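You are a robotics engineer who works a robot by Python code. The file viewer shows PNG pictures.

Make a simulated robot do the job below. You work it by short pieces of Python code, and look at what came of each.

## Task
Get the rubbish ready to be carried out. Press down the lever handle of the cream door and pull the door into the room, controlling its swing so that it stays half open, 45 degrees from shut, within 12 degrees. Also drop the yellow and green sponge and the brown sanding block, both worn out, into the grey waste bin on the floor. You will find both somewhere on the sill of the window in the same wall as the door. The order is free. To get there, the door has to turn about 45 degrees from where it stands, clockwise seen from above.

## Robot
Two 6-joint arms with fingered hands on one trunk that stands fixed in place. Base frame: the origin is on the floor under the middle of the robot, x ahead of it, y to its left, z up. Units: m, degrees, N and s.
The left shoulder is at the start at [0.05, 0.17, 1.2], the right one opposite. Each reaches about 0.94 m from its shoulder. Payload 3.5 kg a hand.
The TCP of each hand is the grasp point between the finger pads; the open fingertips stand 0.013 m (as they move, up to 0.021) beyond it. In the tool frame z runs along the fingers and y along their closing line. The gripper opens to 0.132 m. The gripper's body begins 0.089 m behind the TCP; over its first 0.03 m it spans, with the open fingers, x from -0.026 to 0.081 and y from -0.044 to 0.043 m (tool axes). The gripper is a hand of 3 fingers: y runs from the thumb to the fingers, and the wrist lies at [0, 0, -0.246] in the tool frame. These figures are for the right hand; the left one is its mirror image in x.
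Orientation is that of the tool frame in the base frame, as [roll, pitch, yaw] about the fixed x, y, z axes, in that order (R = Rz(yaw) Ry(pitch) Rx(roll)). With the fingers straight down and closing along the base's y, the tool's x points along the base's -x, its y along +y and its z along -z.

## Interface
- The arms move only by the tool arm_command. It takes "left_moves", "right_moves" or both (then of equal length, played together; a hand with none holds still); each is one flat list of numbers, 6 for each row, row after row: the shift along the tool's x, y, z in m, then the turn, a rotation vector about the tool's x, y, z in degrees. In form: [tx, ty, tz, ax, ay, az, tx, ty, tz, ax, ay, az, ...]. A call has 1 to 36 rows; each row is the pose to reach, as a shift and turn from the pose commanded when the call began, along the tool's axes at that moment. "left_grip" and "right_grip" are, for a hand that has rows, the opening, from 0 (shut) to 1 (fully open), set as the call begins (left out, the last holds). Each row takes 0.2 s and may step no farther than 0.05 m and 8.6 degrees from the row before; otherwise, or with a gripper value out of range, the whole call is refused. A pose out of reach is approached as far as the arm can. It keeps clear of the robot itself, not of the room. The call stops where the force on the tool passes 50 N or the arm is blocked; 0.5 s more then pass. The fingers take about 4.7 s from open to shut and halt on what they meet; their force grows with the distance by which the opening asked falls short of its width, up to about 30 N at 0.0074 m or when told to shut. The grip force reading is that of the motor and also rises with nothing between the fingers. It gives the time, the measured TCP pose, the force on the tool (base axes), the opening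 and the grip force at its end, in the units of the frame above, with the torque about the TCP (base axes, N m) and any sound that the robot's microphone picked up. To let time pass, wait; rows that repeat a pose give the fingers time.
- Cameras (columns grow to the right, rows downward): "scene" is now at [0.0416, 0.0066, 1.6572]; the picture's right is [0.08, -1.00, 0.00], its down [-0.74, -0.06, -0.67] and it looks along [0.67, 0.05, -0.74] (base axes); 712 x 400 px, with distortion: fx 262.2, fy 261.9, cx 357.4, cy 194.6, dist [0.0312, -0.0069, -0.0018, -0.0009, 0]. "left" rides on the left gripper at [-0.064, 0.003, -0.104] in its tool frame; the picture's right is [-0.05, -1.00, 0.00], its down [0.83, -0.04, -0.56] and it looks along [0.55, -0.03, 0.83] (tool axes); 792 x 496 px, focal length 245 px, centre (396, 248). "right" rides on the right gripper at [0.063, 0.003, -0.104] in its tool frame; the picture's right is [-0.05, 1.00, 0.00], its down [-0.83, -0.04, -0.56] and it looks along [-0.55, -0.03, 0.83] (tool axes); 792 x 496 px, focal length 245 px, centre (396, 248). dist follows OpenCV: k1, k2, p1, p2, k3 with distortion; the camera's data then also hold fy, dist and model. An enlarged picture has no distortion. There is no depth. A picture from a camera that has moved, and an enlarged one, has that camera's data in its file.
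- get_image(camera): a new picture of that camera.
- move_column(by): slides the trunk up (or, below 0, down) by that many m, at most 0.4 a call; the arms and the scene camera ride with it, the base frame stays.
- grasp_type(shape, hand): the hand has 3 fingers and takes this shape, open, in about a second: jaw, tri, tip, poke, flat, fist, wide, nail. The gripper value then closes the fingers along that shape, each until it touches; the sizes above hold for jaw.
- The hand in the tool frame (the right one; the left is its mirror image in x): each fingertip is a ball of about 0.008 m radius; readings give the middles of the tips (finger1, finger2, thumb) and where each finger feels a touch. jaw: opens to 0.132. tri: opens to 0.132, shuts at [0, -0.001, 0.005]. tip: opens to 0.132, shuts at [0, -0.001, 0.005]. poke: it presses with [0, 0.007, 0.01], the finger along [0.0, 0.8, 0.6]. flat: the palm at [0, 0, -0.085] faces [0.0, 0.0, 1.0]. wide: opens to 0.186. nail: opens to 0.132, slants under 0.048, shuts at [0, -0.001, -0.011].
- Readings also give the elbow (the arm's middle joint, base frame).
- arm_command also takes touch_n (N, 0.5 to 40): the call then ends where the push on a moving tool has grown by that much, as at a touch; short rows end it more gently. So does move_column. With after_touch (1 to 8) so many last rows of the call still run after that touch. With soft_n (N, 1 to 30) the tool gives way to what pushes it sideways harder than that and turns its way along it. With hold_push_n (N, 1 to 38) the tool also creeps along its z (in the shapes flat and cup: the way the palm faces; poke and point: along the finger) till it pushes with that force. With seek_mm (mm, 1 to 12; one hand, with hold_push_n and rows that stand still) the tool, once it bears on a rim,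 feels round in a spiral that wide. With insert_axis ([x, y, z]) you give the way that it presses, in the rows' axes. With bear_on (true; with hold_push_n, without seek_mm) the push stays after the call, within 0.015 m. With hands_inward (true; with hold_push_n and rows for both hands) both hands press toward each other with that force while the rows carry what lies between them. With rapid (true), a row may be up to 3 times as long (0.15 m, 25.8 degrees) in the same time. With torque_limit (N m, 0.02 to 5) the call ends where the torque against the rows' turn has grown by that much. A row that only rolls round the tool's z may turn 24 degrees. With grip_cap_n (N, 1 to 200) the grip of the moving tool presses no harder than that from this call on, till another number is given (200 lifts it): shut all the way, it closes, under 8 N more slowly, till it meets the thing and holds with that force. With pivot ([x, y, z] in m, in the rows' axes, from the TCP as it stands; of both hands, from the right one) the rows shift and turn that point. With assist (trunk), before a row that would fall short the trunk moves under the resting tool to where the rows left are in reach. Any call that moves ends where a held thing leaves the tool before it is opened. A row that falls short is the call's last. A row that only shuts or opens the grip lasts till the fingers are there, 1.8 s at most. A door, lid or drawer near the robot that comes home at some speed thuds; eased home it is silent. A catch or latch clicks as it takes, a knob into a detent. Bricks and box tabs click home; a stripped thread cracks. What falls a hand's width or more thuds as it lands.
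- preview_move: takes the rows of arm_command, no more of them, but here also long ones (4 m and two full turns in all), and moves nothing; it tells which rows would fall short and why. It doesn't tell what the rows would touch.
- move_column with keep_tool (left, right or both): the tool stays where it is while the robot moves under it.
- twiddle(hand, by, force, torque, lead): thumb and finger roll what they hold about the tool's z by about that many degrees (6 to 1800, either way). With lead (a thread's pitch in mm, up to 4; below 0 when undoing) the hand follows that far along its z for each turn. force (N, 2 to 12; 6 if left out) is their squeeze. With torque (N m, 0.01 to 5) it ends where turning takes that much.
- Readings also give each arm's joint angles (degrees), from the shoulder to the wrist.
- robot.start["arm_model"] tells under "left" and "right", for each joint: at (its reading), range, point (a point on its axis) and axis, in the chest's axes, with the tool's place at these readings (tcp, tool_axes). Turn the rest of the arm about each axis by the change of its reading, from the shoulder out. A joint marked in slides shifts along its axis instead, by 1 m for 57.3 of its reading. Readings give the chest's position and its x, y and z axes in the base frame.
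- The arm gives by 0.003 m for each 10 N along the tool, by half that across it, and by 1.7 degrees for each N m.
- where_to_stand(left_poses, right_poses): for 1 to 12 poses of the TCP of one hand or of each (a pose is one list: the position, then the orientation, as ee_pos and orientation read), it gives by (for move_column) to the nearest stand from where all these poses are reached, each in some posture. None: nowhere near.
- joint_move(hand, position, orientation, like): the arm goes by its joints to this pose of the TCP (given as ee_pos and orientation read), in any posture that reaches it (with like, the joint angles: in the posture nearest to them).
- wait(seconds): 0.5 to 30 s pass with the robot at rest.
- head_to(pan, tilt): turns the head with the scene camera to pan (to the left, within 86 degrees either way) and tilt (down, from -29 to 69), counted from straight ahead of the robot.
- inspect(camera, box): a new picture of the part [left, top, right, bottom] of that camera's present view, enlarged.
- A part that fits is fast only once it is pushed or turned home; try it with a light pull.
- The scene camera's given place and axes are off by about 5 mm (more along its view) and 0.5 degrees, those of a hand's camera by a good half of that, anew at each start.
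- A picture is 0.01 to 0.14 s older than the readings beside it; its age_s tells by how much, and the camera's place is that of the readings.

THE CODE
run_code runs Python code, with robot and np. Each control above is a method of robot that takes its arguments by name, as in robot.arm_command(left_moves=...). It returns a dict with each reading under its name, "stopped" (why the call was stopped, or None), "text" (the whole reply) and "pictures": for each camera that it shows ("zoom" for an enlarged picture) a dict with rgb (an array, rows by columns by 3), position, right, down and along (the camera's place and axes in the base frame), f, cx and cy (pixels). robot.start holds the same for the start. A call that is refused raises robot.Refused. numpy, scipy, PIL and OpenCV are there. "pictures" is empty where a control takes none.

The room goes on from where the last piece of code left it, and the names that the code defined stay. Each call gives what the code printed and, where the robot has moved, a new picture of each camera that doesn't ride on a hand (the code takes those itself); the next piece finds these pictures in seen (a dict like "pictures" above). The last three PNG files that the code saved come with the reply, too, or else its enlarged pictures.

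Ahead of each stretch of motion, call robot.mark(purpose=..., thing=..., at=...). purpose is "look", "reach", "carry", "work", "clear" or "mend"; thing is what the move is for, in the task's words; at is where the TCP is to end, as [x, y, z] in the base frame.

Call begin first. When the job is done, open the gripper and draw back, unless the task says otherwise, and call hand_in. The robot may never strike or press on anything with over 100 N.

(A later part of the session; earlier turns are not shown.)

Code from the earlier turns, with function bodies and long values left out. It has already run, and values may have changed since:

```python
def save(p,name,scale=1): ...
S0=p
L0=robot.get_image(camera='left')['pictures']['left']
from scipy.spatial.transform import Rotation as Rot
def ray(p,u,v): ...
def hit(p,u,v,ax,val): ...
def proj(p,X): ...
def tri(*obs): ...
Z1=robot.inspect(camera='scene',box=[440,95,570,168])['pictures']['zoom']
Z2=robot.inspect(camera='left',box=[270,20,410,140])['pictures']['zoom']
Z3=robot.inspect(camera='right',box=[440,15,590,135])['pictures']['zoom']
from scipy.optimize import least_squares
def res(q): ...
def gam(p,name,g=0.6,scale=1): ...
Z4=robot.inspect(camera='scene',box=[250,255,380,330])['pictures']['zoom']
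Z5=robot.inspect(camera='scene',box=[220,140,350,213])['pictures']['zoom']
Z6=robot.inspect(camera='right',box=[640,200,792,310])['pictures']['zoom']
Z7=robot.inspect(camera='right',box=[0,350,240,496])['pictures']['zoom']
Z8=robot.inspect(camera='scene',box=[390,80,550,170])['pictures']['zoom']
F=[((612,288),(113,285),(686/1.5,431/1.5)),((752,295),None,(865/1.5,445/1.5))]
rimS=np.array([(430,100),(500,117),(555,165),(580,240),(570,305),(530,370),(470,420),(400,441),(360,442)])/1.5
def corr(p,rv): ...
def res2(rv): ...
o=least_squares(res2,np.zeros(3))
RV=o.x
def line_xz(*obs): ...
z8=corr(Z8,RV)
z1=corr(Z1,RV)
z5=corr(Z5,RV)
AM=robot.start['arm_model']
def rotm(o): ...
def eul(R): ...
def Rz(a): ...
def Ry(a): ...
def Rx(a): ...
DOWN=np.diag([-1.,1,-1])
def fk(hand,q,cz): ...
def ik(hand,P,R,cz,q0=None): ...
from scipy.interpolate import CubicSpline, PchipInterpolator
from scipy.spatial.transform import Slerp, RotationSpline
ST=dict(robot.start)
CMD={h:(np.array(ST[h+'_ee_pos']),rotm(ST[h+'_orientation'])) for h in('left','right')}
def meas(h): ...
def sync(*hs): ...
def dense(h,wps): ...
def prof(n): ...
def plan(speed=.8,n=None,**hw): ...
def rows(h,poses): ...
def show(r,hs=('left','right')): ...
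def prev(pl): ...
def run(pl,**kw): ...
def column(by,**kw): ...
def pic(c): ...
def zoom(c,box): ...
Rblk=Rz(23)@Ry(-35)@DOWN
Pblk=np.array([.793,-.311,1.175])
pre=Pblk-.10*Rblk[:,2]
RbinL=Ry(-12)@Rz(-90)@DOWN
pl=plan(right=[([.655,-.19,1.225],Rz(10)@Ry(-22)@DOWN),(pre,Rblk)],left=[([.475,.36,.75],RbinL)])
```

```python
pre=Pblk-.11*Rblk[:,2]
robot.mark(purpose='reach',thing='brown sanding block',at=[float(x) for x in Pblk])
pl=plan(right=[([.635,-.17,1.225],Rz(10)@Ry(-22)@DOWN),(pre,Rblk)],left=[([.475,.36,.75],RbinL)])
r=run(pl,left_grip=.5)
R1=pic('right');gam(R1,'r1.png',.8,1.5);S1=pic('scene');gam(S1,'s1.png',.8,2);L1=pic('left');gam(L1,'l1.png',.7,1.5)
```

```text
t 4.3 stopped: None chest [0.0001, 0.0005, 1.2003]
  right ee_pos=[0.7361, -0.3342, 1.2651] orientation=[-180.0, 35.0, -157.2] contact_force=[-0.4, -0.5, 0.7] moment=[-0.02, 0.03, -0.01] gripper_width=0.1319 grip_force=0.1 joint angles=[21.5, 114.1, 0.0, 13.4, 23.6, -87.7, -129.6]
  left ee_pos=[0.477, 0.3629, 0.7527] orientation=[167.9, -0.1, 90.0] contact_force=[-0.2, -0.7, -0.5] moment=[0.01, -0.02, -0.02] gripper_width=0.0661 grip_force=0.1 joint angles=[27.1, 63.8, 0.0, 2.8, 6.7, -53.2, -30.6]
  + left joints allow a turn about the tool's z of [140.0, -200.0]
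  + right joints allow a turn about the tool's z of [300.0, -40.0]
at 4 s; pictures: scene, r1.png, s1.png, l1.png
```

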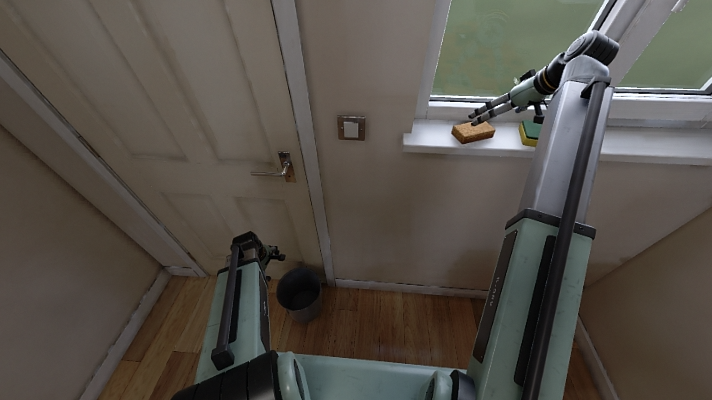

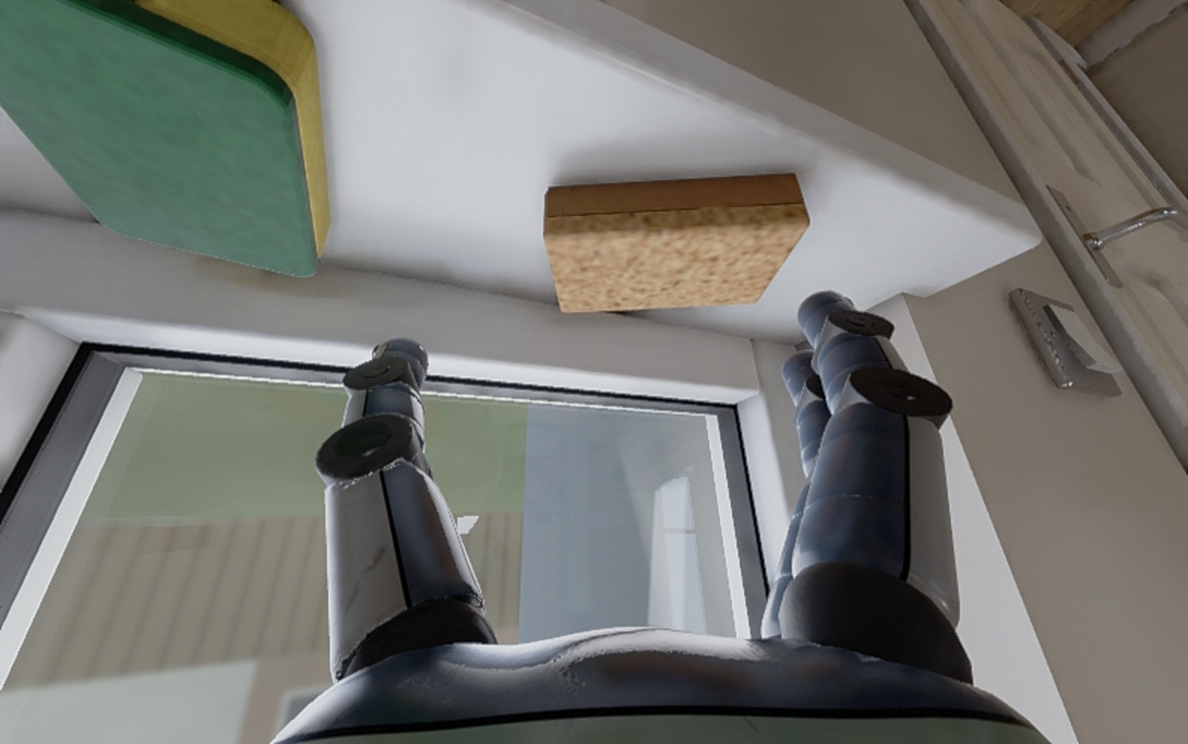

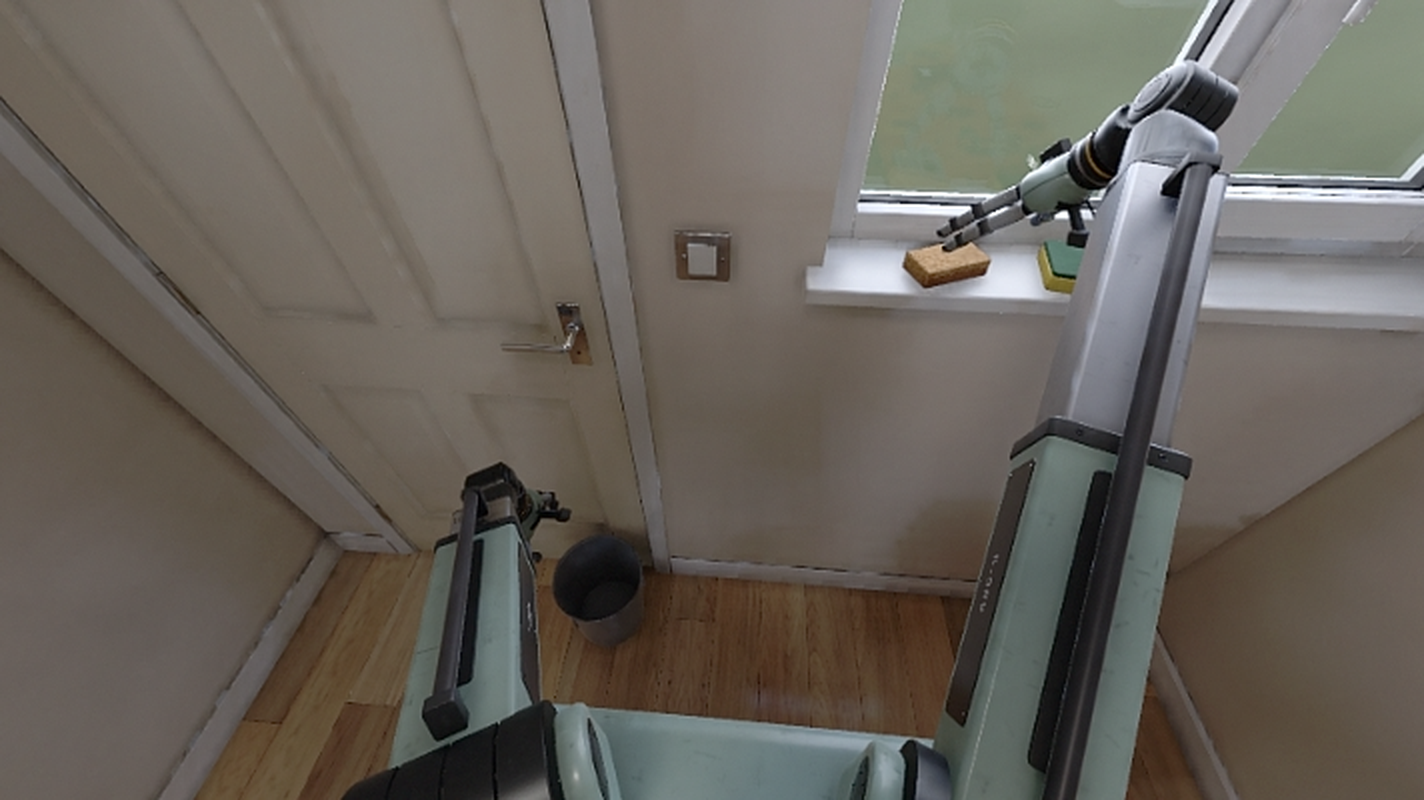

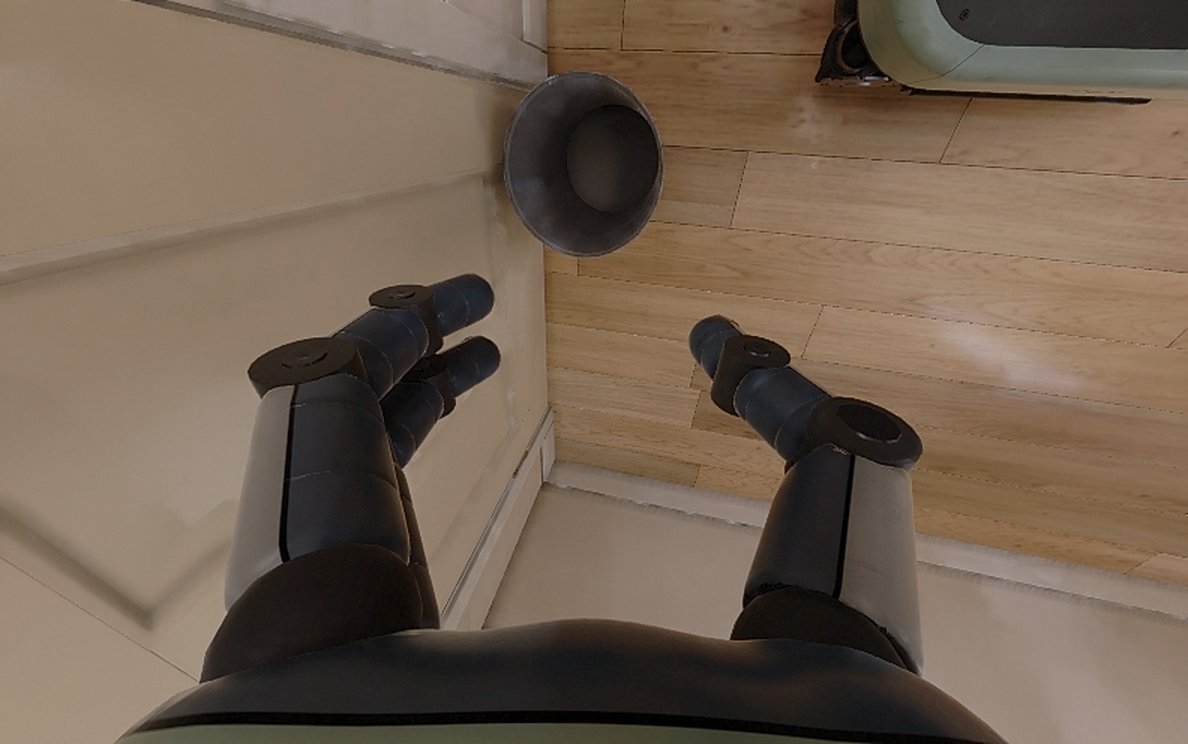

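```python
s1=corr(S1,RV)
for n,a,b in [('blk FL bottom',(652,567),(795,173)),('blk FR bottom',(915,508),(549,187)),('blk FL top',(668,500),(809,224)),('blk FR top',(942,441),(544,236)),('blk BL top',(571,404),(757,303)),('blk BR top',(835,350),(562,312))]:
    print(n,tri((z8,a[0]/2,a[1]/2),(R1,b[0]/1.5,b[1]/1.5)),tri((Z8,a[0]/2,a[1]/2),(R1,b[0]/1.5,b[1]/1.5)))
print('reveal',tri((s1,821/2,266/2),(R1,902/1.5,293/1.5)))
print('tip',tri((s1,501/2,347/2),(R1,1173/1.5,211/1.5)))
p,R=meas('right');tips=np.array(ST['right_fingertips'])@R.T+p
Za=zoom('scene',[445,85,555,147]);print(proj(corr(Za,RV),tips),proj(Za,tips));gam(Za,'za.png',.8)
Zb=zoom('scene',[220,135,330,197]);gam(Zb,'zb.png',.7,2)
Zc=zoom('right',[672,110,792,200]);gam(Zc,'zc.png',.7,1.5)
```

```text
blk FL bottom (array([ 0.7034, -0.256 ,  1.1881]), [0.0005, 0.0005]) (array([ 0.7028, -0.2537,  1.181 ]), [0.005, 0.005])
blk FR bottom (array([ 0.7366, -0.349 ,  1.1936]), [0.0007, 0.0007]) (array([ 0.7408, -0.3491,  1.1828]), [0.005, 0.005])
blk FL top (array([ 0.7052, -0.2545,  1.2129]), [0.0, 0.0]) (array([ 0.7044, -0.2524,  1.2066]), [0.0046, 0.0046])
blk FR top (array([ 0.7385, -0.3498,  1.2177]), [0.0004, 0.0004]) (array([ 0.742 , -0.3497,  1.2085]), [0.0042, 0.0042])
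blk BL top (array([ 0.7572, -0.2318,  1.2138]), [0.0011, 0.0011]) (array([ 0.7563, -0.23  ,  1.2078]), [0.0043, 0.0043])
blk BR top (array([ 0.7924, -0.328 ,  1.217 ]), [0.0017, 0.0017]) (array([ 0.7931, -0.3272,  1.2102]), [0.0038, 0.0038])
reveal (array([ 0.7535, -0.1076,  1.1855]), [0.0015, 0.0015])
tip (array([0.717 , 0.4455, 0.9926]), [0.015, 0.015])
[[198.5206 258.047 ]
 [179.5472 204.2919]
 [473.262  172.681 ]] [[206.6053 234.7744]
 [188.0381 180.4917]
 [483.9455 149.3754]]
at 4 s; pictures: za.png, zb.png, zc.png
```

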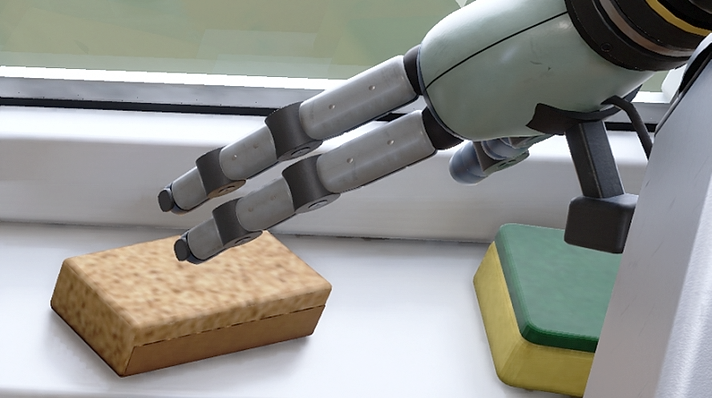

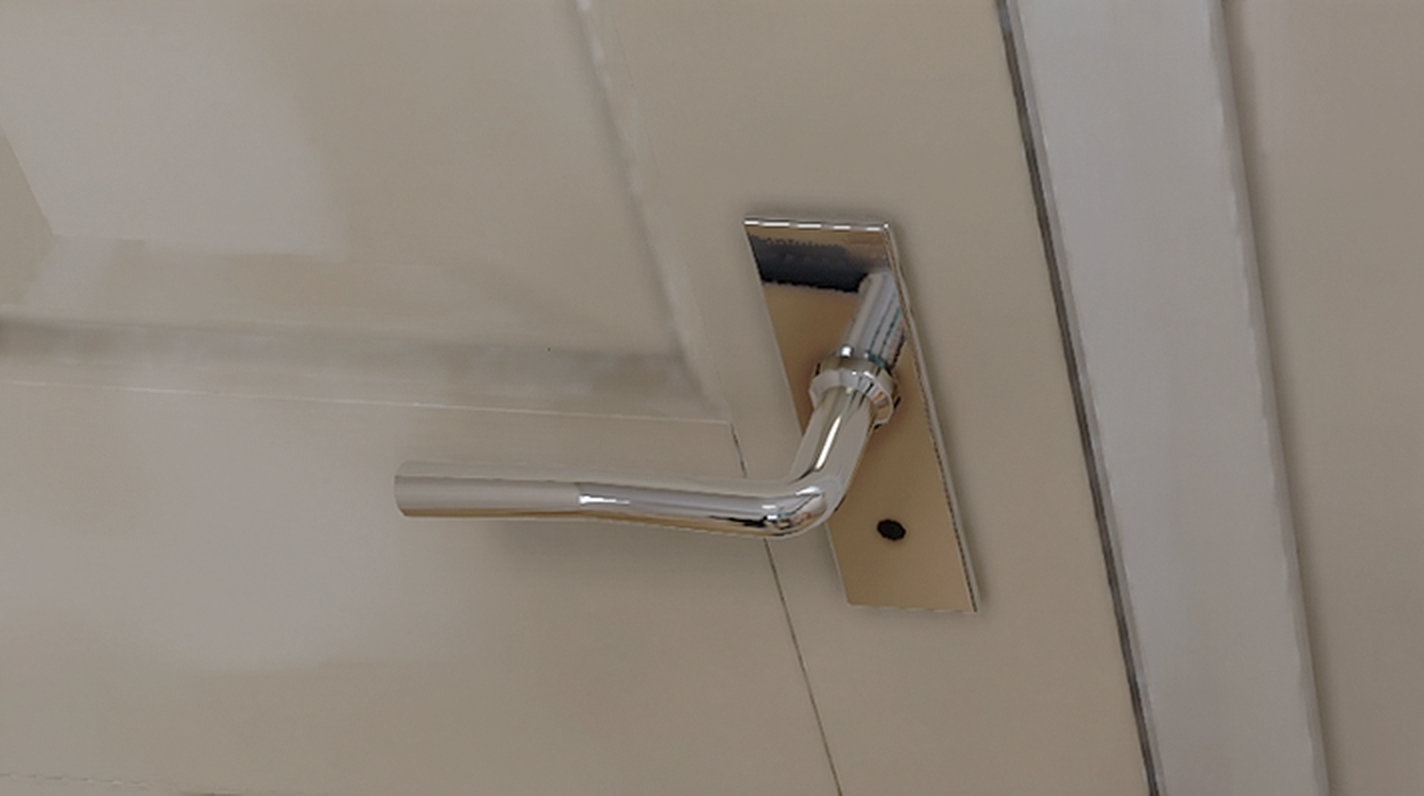

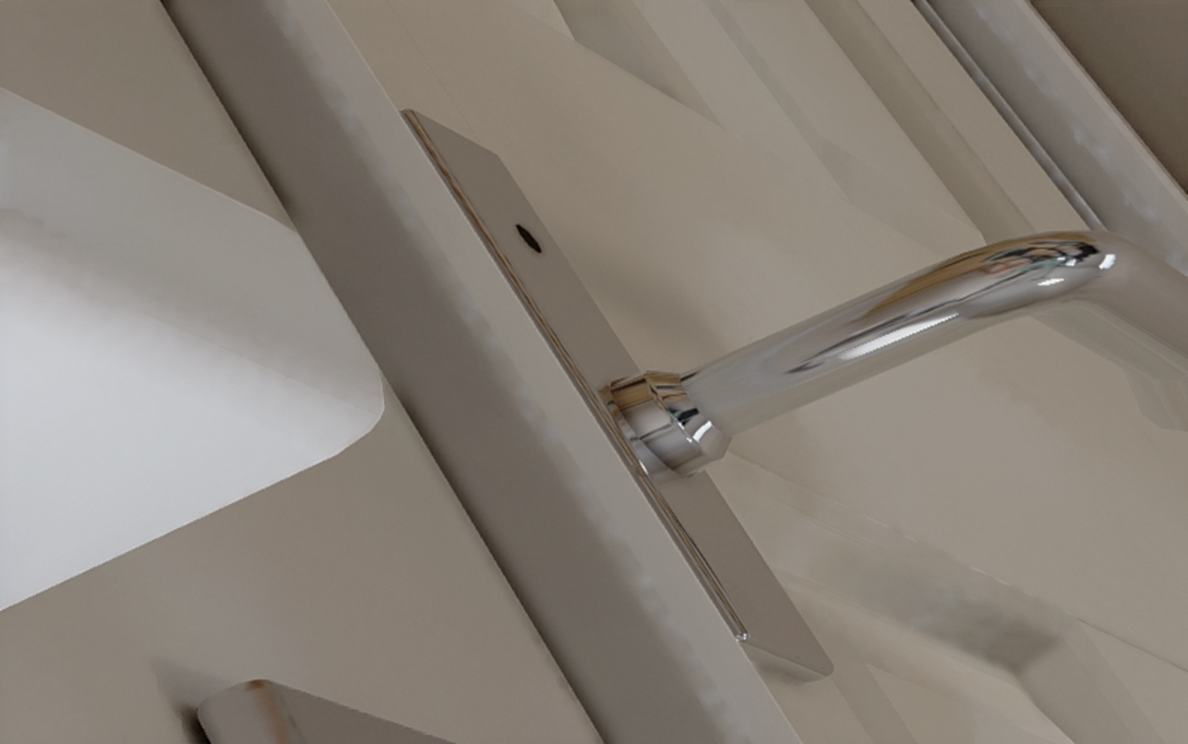

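```python
CAL={c:np.zeros(6) for c in 'SLR'}
def cc(p,c,cal=None):
    v=(cal or CAL)[c];A=np.array([p['right'],p['down'],p['along']]).T
    B=A@Rot.from_rotvec(v[3:]).as_matrix();q=dict(p)
    q['right'],q['down'],q['along']=B.T;q['position']=np.array(p['position'])+A@v[:3];return q
def O(p,c,u,v,s=1):return (p,c,u/s,v/s)
PTS={
'bFLb':[O(Z8,'S',652,567,2),O(R1,'R',795,173,1.5)],'bFRb':[O(Z8,'S',915,508,2),O(R1,'R',549,187,1.5)],
'bFLt':[O(Z8,'S',668,500,2),O(R1,'R',809,224,1.5)],'bFRt':[O(Z8,'S',942,441,2),O(R1,'R',544,236,1.5)],
'bBLt':[O(Z8,'S',571,404,2),O(R1,'R',757,303,1.5)],'bBRt':[O(Z8,'S',835,350,2),O(R1,'R',562,312,1.5)],
'reveal':[O(S1,'S',821,266,2),O(R1,'R',902,293,1.5)],
'key':[O(Zb,'S',891,529,2),O(Zc,'R',528,238,1.5),O(Z6,'R',681,262,1.5)],
'plBR':[O(Zb,'S',975,611,2),O(Zc,'R',408,110,1.5),O(Z6,'R',347,172,1.5)],
'plBL':[O(Zb,'S',847,603,2),O(Zc,'R',499,156,1.5),O(Z6,'R',582,160,1.5)],
'plTR':[O(Zb,'S',887,228,2),O(Zc,'R',745,637,1.5)],
'plTL':[O(Zb,'S',744,221,2),O(Zc,'R',833,673,1.5)],
'fl1':[O(Z2,'L',612,288),O(Z3,'R',113,285),O(Z4,'S',686,431,1.5),O(L1,'L',621,50,1.5)],
'fl2':[O(Z2,'L',752,295),O(Z4,'S',865,445,1.5)],
'fl3':[O(L0,'L',495,228,1.5),O(L1,'L',731,228,1.5)],
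}
FIX=[(tips[0],O(Za,'S',192,247)),(tips[1],O(Za,'S',176,196)),(tips[2],O(Za,'S',468,165))]
def perp(X,ob,cal):
    o,d=ray(cc(ob[0],ob[1],cal),ob[2],ob[3]);dist=np.linalg.norm(X-o)
    return np.cross(X-o,d)/np.hypot(.0008,dist*.8/ob[0]['f'])
def ba():
    global CAL
    names=list(PTS)
    X0=np.array([tri(*[(o[0],o[2],o[3]) for o in PTS[n]])[0] for n in names])
    def un(x):return {c:x[6*i:6*i+6] for i,c in enumerate('SLR')},dict(zip(names,x[18:].reshape(-1,3)))
    def r(x):
        cal,X=un(x);o=[]
        for n in names:
            for ob in PTS[n]:o+=list(perp(X[n],ob,cal))
            if n.startswith('fl'):o.append(X[n][2]/.001)
        for P,ob in FIX:o+=list(perp(P,ob,cal)/2)
        o+=[(X['bFLb'][2]-X['bFRb'][2])/.001,(X['bFLt'][2]-X['bFRt'][2])/.001,(X['bBLt'][2]-X['bBRt'][2])/.001,(X['plTR'][0]-X['plBR'][0])/.001]
        for c,k in zip('SLR',(1,.6,.6)):o+=list(cal[c]/(k*np.array([.004,.004,.007,.007,.007,.007])))
        return np.array(o)
    s=least_squares(r,np.r_[np.zeros(18),X0.ravel()]);CAL,X=un(s.x)
    print('cost',s.cost,len(s.fun))
    for c in CAL:print(c,CAL[c][:3],np.degrees(CAL[c][3:]))
    for n in names:print(n,X[n])
    return X
X=ba()
zb=cc(Zb,'S');zc=cc(Zc,'R')
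print('neck base',tri((zb,847/2,402/2),(zc,705/1.5,408/1.5)))
print('elbow',tri((zb,800/2,505/2),(zc,1020/1.5,278/1.5)))
```

```text
cost 7.665730849377443 139
S [ 0.0024 -0.0015 -0.0023] [0.371  0.025  0.1788]
L [-0.0006  0.0012  0.0031] [-0.3143 -0.0736 -0.0291]
R [-0.002  -0.0002 -0.0097] [ 0.0489 -0.0397 -0.1359]
bFLb [ 0.6981 -0.2571  1.187 ]
bFRb [ 0.7375 -0.3526  1.1873]
bFLt [ 0.7001 -0.2554  1.212 ]
bFRt [ 0.74   -0.3534  1.2121]
bBLt [ 0.7528 -0.2328  1.2128]
bBRt [ 0.7935 -0.3309  1.2129]
reveal [ 0.7471 -0.1086  1.1848]
key [0.7455 0.3162 0.9731]
plBR [0.7467 0.2971 0.9395]
plBL [0.7463 0.3362 0.94  ]
plTR [0.7467 0.2955 1.0858]
plTL [0.7467 0.3351 1.0861]
fl1 [0.6018 0.1906 0.0001]
fl2 [ 0.6027  0.0518 -0.0001]
fl3 [ 0.3419  0.4688 -0.    ]
neck base (array([0.7387, 0.3162, 1.0283]), [0.0005, 0.0005])
elbow (array([0.6984, 0.3192, 1.0273]), [0.0005, 0.0005])
at 4 s; pictures: none, as the robot has not moved
```

```python
Rblk=Rz(22.5)@Ry(-20)@DOWN
Pblk=np.array([.744,-.293,1.2115])
robot.mark(purpose='reach',thing='brown sanding block',at=Pblk.tolist())
pl=plan(speed=.45,right=[(Pblk-.036*Rblk[:,2],Rz(22.5)@Ry(-24)@DOWN),(Pblk,Rblk)])
print(len(pl['right']));prev(pl)
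r=run(pl)
R2=pic('right');gam(R2,'r1.png',.8,1.5)
Za2=zoom('scene',[430,85,540,147]);gam(Za2,'za.png',.8,1.5)
```

```text
7
every row is in reach
right fingertips at the last pose, as now bent (base frame): [[0.705, -0.228, 1.203], [0.726, -0.22, 1.212], [0.772, -0.362, 1.209]]
t 6.2 stopped: None chest [0.0002, 0.0005, 1.2003]
  right ee_pos=[0.7435, -0.292, 1.2139] orientation=[179.9, 20.3, -157.5] contact_force=[0.5, 0.0, 0.5] moment=[-0.01, 0.0, 0.0] gripper_width=0.1319 grip_force=0.0 joint angles=[14.2, 111.0, 0.0, 14.8, 12.1, -94.5, -124.0]
  + right joints allow a turn about the tool's z of [290.0, -40.0]
at 6 s; pictures: scene, r1.png, za.png
```

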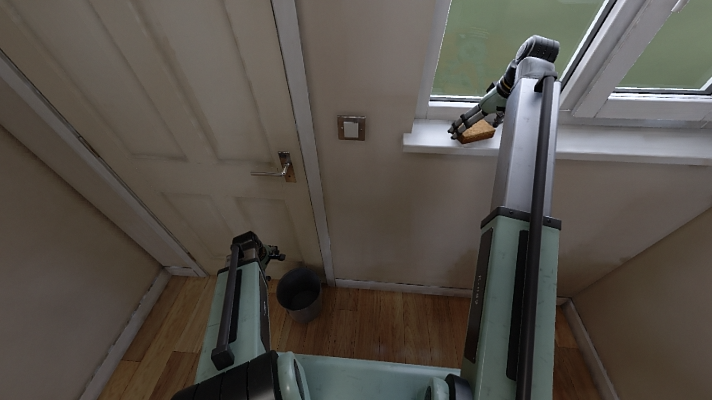

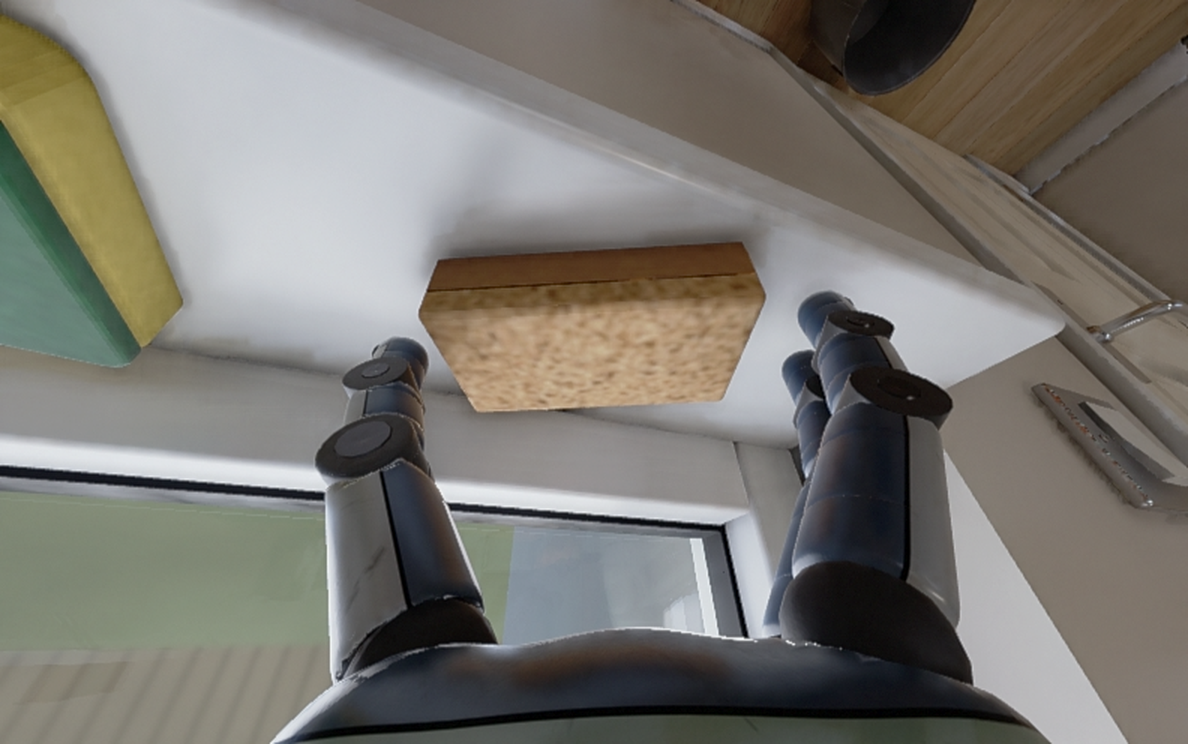

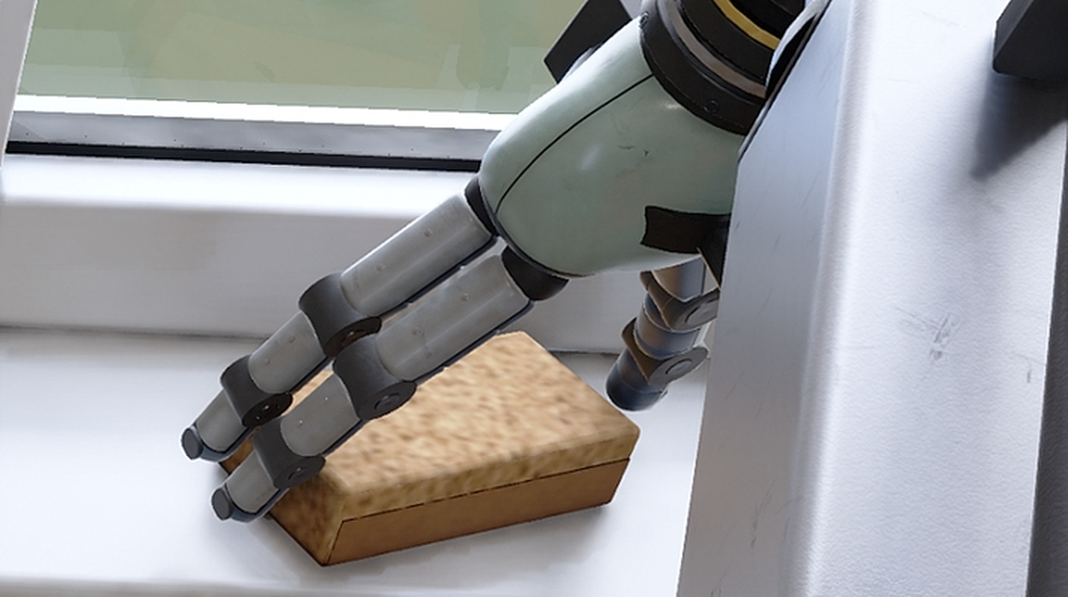

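```python
for n,uv in dict(bFLb=(742,241),bFRb=(439,260),bFLt=(765,296),bFRt=(419,316),bBLt=(722,399),bBRt=(476,412)).items():PTS[n].append(O(R2,'R',*uv,1.5))
p,R=meas('right');tips=np.array(ST['right_fingertips'])@R.T+p
print(tips,proj(R2,tips)*1.5,proj(cc(R2,'R'),tips)*1.5,proj(cc(Za2,'S'),tips)*1.5)
X=ba()
```

```text
[[ 0.7059 -0.2281  1.2044]
 [ 0.7271 -0.2184  1.2135]
 [ 0.773  -0.3617  1.2103]] [[823.7675 303.0245]
 [806.3317 369.0902]
 [378.468  360.0025]] [[812.6308 309.7132]
 [797.3788 370.6603]
 [399.5087 361.2997]] [[240.0541 499.8607]
 [204.0029 433.1678]
 [634.4315 378.3663]]
cost 12.520317496523386 157
S [ 0.0039 -0.0004 -0.0025] [ 0.4015 -0.0783  0.0461]
L [-0.0006  0.0013  0.003 ] [-0.3278 -0.0718 -0.028 ]
R [-0.002  -0.0011 -0.008 ] [ 0.0595  0.0121 -0.1723]
bFLb [ 0.6993 -0.2573  1.1862]
bFRb [ 0.739  -0.3524  1.1867]
bFLt [ 0.701  -0.2556  1.2112]
bFRt [ 0.7412 -0.353   1.2116]
bBLt [ 0.7539 -0.2329  1.2119]
bBRt [ 0.7946 -0.3306  1.2123]
reveal [ 0.7478 -0.1085  1.1836]
key [0.7459 0.3174 0.971 ]
plBR [0.7471 0.2982 0.9373]
plBL [0.7467 0.3374 0.9378]
plTR [0.7471 0.2967 1.084 ]
plTL [0.7472 0.3364 1.0841]
fl1 [0.6015 0.1906 0.    ]
fl2 [ 0.6024  0.0516 -0.0001]
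fl3 [ 0.3417  0.4689 -0.    ]
at 6 s; pictures: none, as the robot has not moved
```

```python
sync()
p,R=CMD['right'];q=np.array([.744,-.293,1.209])
r=run({'right':[(q,R)]*7},right_grip=0.0,grip_cap_n=10)
print(r['text'])
R3=pic('right');gam(R3,'r1.png',.8,1.5)
gam(zoom('scene',[430,85,540,147]),'za.png',.8,1.5)
```

```text
t 8.2 stopped: None chest [0.0002, 0.0005, 1.2003]
  right ee_pos=[0.7433, -0.2925, 1.2067] orientation=[179.9, 20.3, -157.5] contact_force=[0.7, 0.4, 0.7] moment=[-0.02, 0.02, 0.02] gripper_width=0.1046 grip_force=9.8 joint angles=[14.3, 110.6, 0.0, 14.7, 12.1, -94.1, -124.1]
  + left_mean force [-0.01, -0.11, -0.17]
  + right_mean force [0.02, 0.06, -0.23]
  + right_touch [[0.0104, 0.054, 0.0049], [-0.0117, 0.0542, 0.0052], [-0.0001, -0.0567, 0.0016]]
  + right joints allow a turn about the tool's z of [290.0, -40.0]
clock: 8.2
left_ee_pos: [0.4772, 0.363, 0.7527]
left_orientation: [167.9, -0.1, 90.0]
left_contact_force: [-1.0, -0.1, 0.6]
left_mean force: [-0.01, -0.11, -0.17]
left_moment: [-0.02, 0.01, 0.03]
left_gripper_width: 0.0661
left_grip_force: 0.1
left_shape: jaw
left_fingertips: [[-0.0116, 0.0404, 0.0046], [0.0108, 0.0403, 0.0048], [0.0007, -0.0427, 0.0042]]
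left_joint angles: [27.0, 63.9, 0.0, 2.8, 6.7, -53.2, -30.6]
left_elbow: [0.3428, 0.3211, 1.0393]
right_ee_pos: [0.7433, -0.2925, 1.2067]
right_orientation: [179.9, 20.3, -157.5]
right_contact_force: [0.7, 0.4, 0.7]
right_mean force: [0.02, 0.06, -0.23]
right_moment: [-0.02, 0.02, 0.02]
right_gripper_width: 0.1046
right_grip_force: 9.8
right_shape: jaw
right_fingertips: [[0.0124, 0.06, 0.005], [-0.0118, 0.0605, 0.0057], [0.0001, -0.0631, 0.004]]
right_touch: [[0.0104, 0.054, 0.0049], [-0.0117, 0.0542, 0.0052], [-0.0001, -0.0567, 0.0016]]
right_joint angles: [14.3, 110.6, 0.0, 14.7, 12.1, -94.1, -124.1]
right_elbow: [0.57, -0.303, 1.4041]
right joints allow a turn about the tool's z of: [290.0, -40.0]
trunk travel left (down, up): [-0.685, 0.025]
chest position: [0.0002, 0.0005, 1.2003]
chest axes: [[1.0, 0.0, -0.0002], [0.0, 1.0, 0.0], [0.0002, 0.0, 1.0]]
head pan, tilt: [4.4, 47.8]
at 8 s; pictures: scene, r1.png, za.png
```

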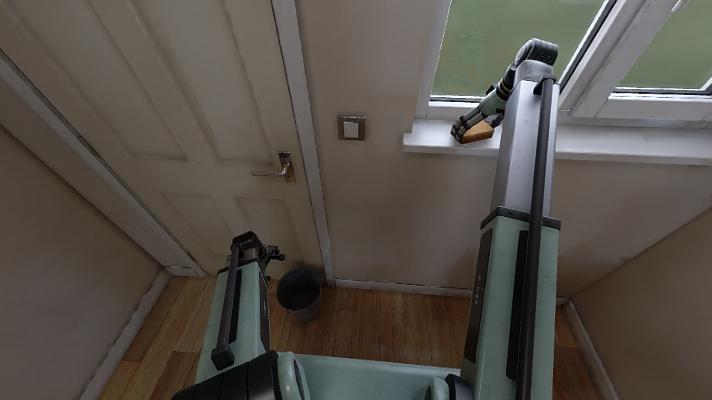

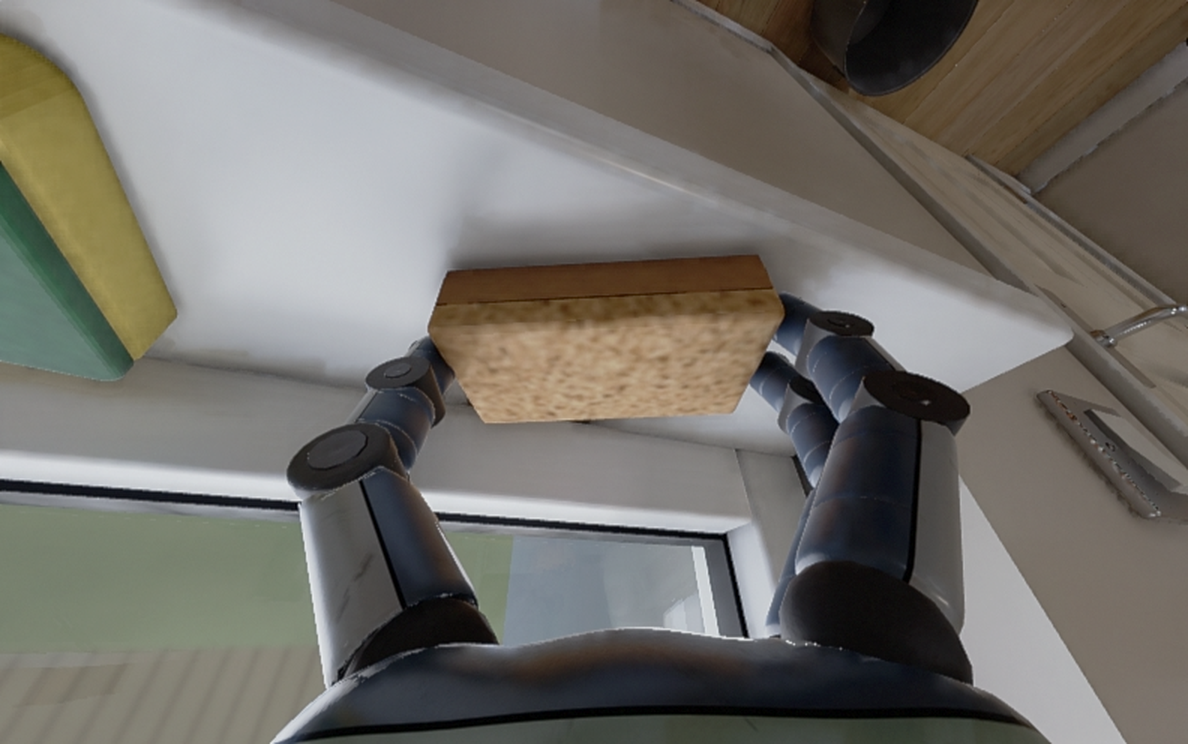

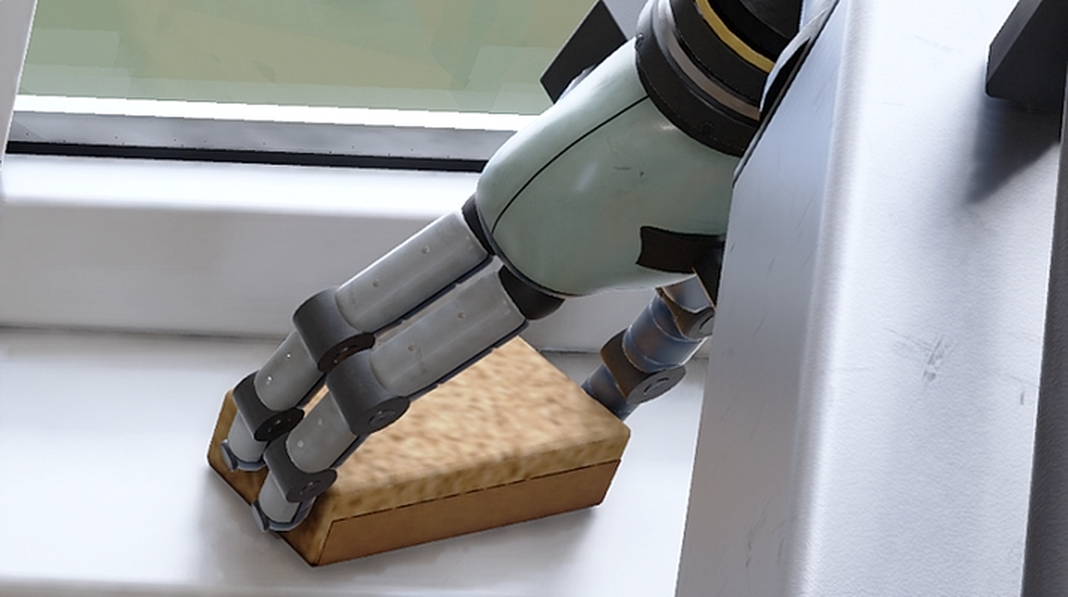

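```python
CMD['right']=(np.array([.744,-.293,1.2066]),Rblk)
Pw=np.array([.55,-.23,.80]);Rw=Rz(22.5)@Ry(-10)@DOWN
robot.mark(purpose='carry',thing='brown sanding block',at=Pw.tolist())
pl=plan(speed=.85,right=[([.728,-.293,1.24],Rblk),([.60,-.28,1.225],Rblk),([.56,-.26,1.08],Rblk),(Pw,Rw)])
print(len(pl['right']));prev(pl)
print(np.array([p for p,R in pl['right']]))
def intool(p,h,u,v,x):
    P,R=meas(h);o,d=ray(p,u,v);o=R.T@(o-P);d=R.T@d;return o+d*(x-o[0])/d[0]
l1=cc(L1,'L');r3=cc(R3,'R')
print([intool(l1,'left',u/1.5,v/1.5,x) for u,v,x in [(305,358,-.023),(400,296,-.022),(868,420,-.013),(757,350,-.012),(472,296,-.0116),(712,338,0)]])
print([intool(r3,'right',u/1.5,v/1.5,x) for u,v,x in [(917,397,.023),(840,323,.022),(335,452,.013),(398,371,.012)]])
```

```text
17
every row is in reach
right fingertips at the last pose, as now bent (base frame): [[0.516, -0.18, 0.794], [0.538, -0.171, 0.798], [0.574, -0.289, 0.797]]
[[ 0.7402 -0.293   1.22  ]
 [ 0.7226 -0.2929  1.2399]
 [ 0.6829 -0.2903  1.2377]
 [ 0.6435 -0.2864  1.2338]
 [ 0.6048 -0.2811  1.2268]
 [ 0.582  -0.274   1.1969]
 [ 0.5714 -0.2691  1.1589]
 [ 0.5644 -0.2646  1.12  ]
 [ 0.56   -0.2601  1.0807]
 [ 0.5575 -0.2553  1.0413]
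 [ 0.5553 -0.2507  1.0018]
 [ 0.5534 -0.2462  0.9623]
 [ 0.552  -0.242   0.9228]
 [ 0.5509 -0.2379  0.8832]
 [ 0.5503 -0.234   0.8436]
 [ 0.55   -0.2312  0.8139]
 [ 0.55   -0.23    0.8   ]]
[array([-0.023 ,  0.056 , -0.0431]), array([-0.022 ,  0.0529, -0.0109]), array([-0.013 , -0.0552, -0.0423]), array([-0.012 , -0.0429, -0.013 ]), array([-0.0116,  0.0432,  0.0157]), array([ 0.    , -0.0408,  0.0156])]
[array([ 0.023 ,  0.0621, -0.0547]), array([ 0.022 ,  0.0662, -0.0215]), array([ 0.013 , -0.0556, -0.0538]), array([ 0.012 , -0.0573, -0.0204])]
at 8 s; pictures: scene
```

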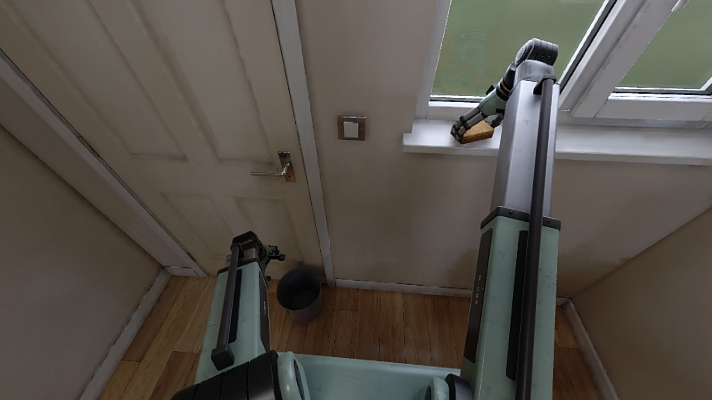

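```python
P,R=meas('left');tl=np.array(ST['left_fingertips'])@R.T+P
FIX+=[(tl[0],O(L1,'L',472,296,1.5)),(tl[1],O(L1,'L',481,356,1.5)),(tl[2],O(L1,'L',712,338,1.5))]
r=run(pl)
if not r['stopped'] and r['right_gripper_width']>.095:
    robot.mark(purpose='reach',thing='grey waste bin',at=[.477,.363,.40])
    r=column(-.35)
L2=pic('left');gam(L2,'l1.png',.7,1.5);S2=pic('scene');gam(S2,'s1.png',.7,2)
```

```text
t 12.2 stopped: None chest [-0.0, 0.0006, 1.2003]
  right ee_pos=[0.5488, -0.2325, 0.8002] orientation=[180.0, 10.3, -157.5] contact_force=[0.5, -0.2, 0.0] moment=[0.0, -0.03, -0.01] gripper_width=0.1041 grip_force=10.0 joint angles=[9.8, 71.3, 0.0, 4.0, 6.2, -62.8, -124.7]
  + right_touch [[0.011, 0.0538, 0.0051], [-0.0119, 0.0542, 0.0061], [0.0005, -0.0563, 0.0019]]
  + right joints allow a turn about the tool's z of [290.0, -40.0]
t 17.0 stopped: None chest [-0.0007, -0.0004, 0.8487]
  left ee_pos=[0.4757, 0.3618, 0.4017] orientation=[167.8, -0.1, 90.0] contact_force=[-0.2, -0.3, 0.4] moment=[0.03, -0.01, 0.01] gripper_width=0.0661 grip_force=0.0 joint angles=[27.0, 64.0, 0.0, 2.8, 6.7, -53.3, -30.6]
  right ee_pos=[0.5488, -0.2324, 0.4516] orientation=[180.0, 10.3, -157.5] contact_force=[-0.1, -0.4, -0.2] moment=[0.02, 0.0, -0.03] gripper_width=0.104 grip_force=9.6 joint angles=[9.7, 71.6, 0.0, 4.0, 6.2, -63.0, -124.6]
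  + right_touch [[0.011, 0.0537, 0.0046], [-0.0131, 0.0539, 0.0047], [-0.0002, -0.0556, 0.002]]
at 17 s; pictures: scene, l1.png, s1.png
```

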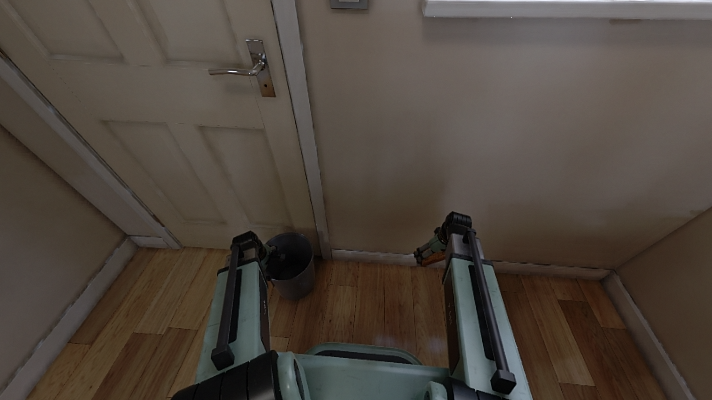

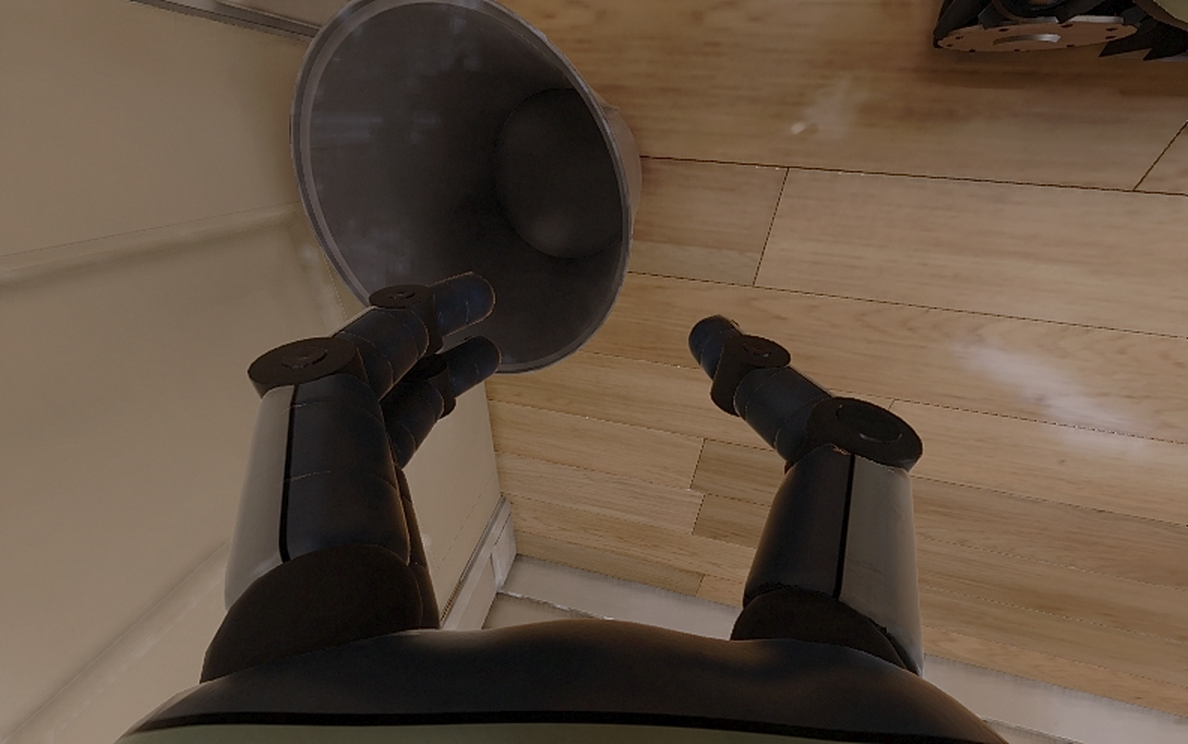

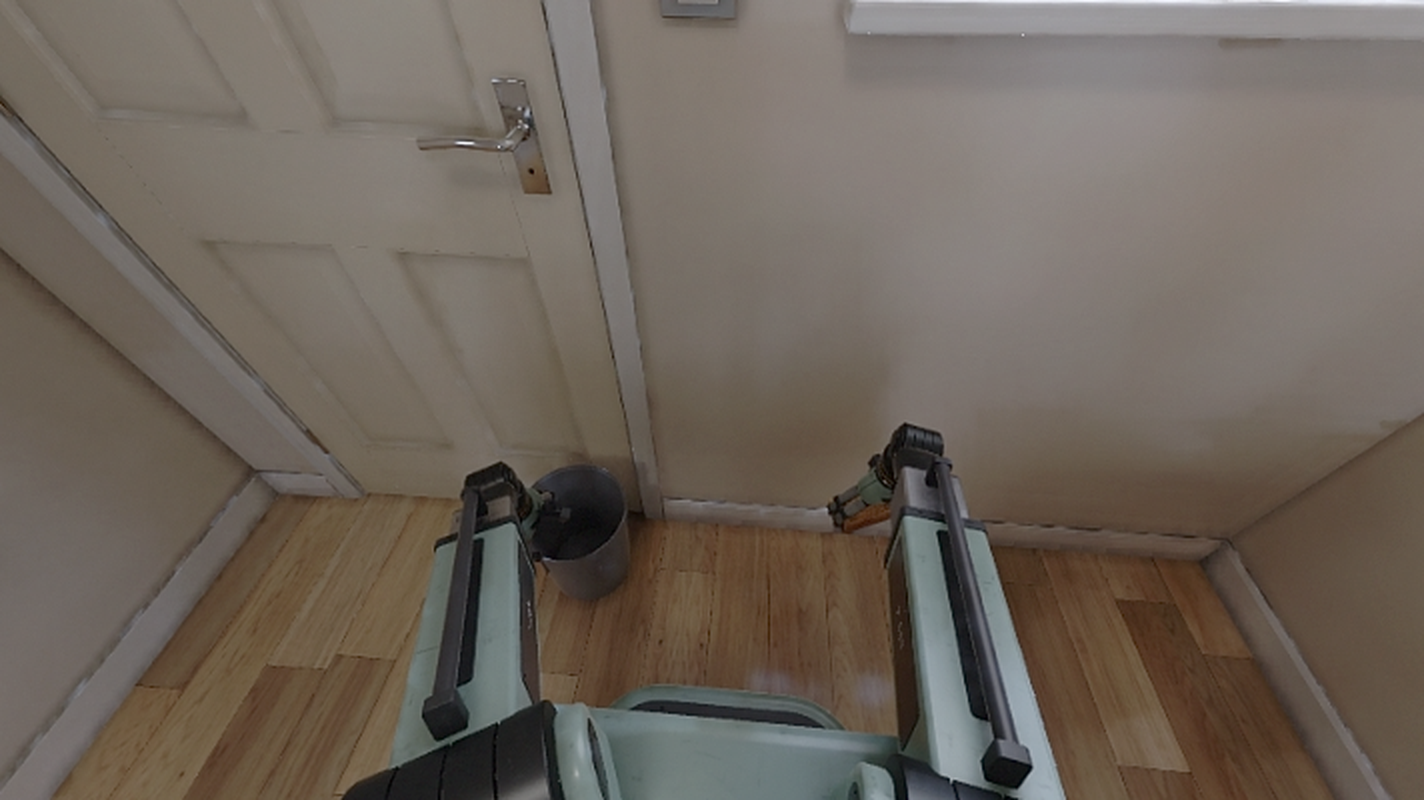

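```python
Zd=zoom('scene',[180,30,310,103]);gam(Zd,'zd.png',.7,2)
Ze=zoom('scene',[110,195,220,257]);gam(Ze,'ze.png',.6,2)
Zf=zoom('scene',[235,225,385,309]);gam(Zf,'zf.png',.6,2)
```

```text
at 17 s; pictures: zd.png, ze.png, zf.png
```

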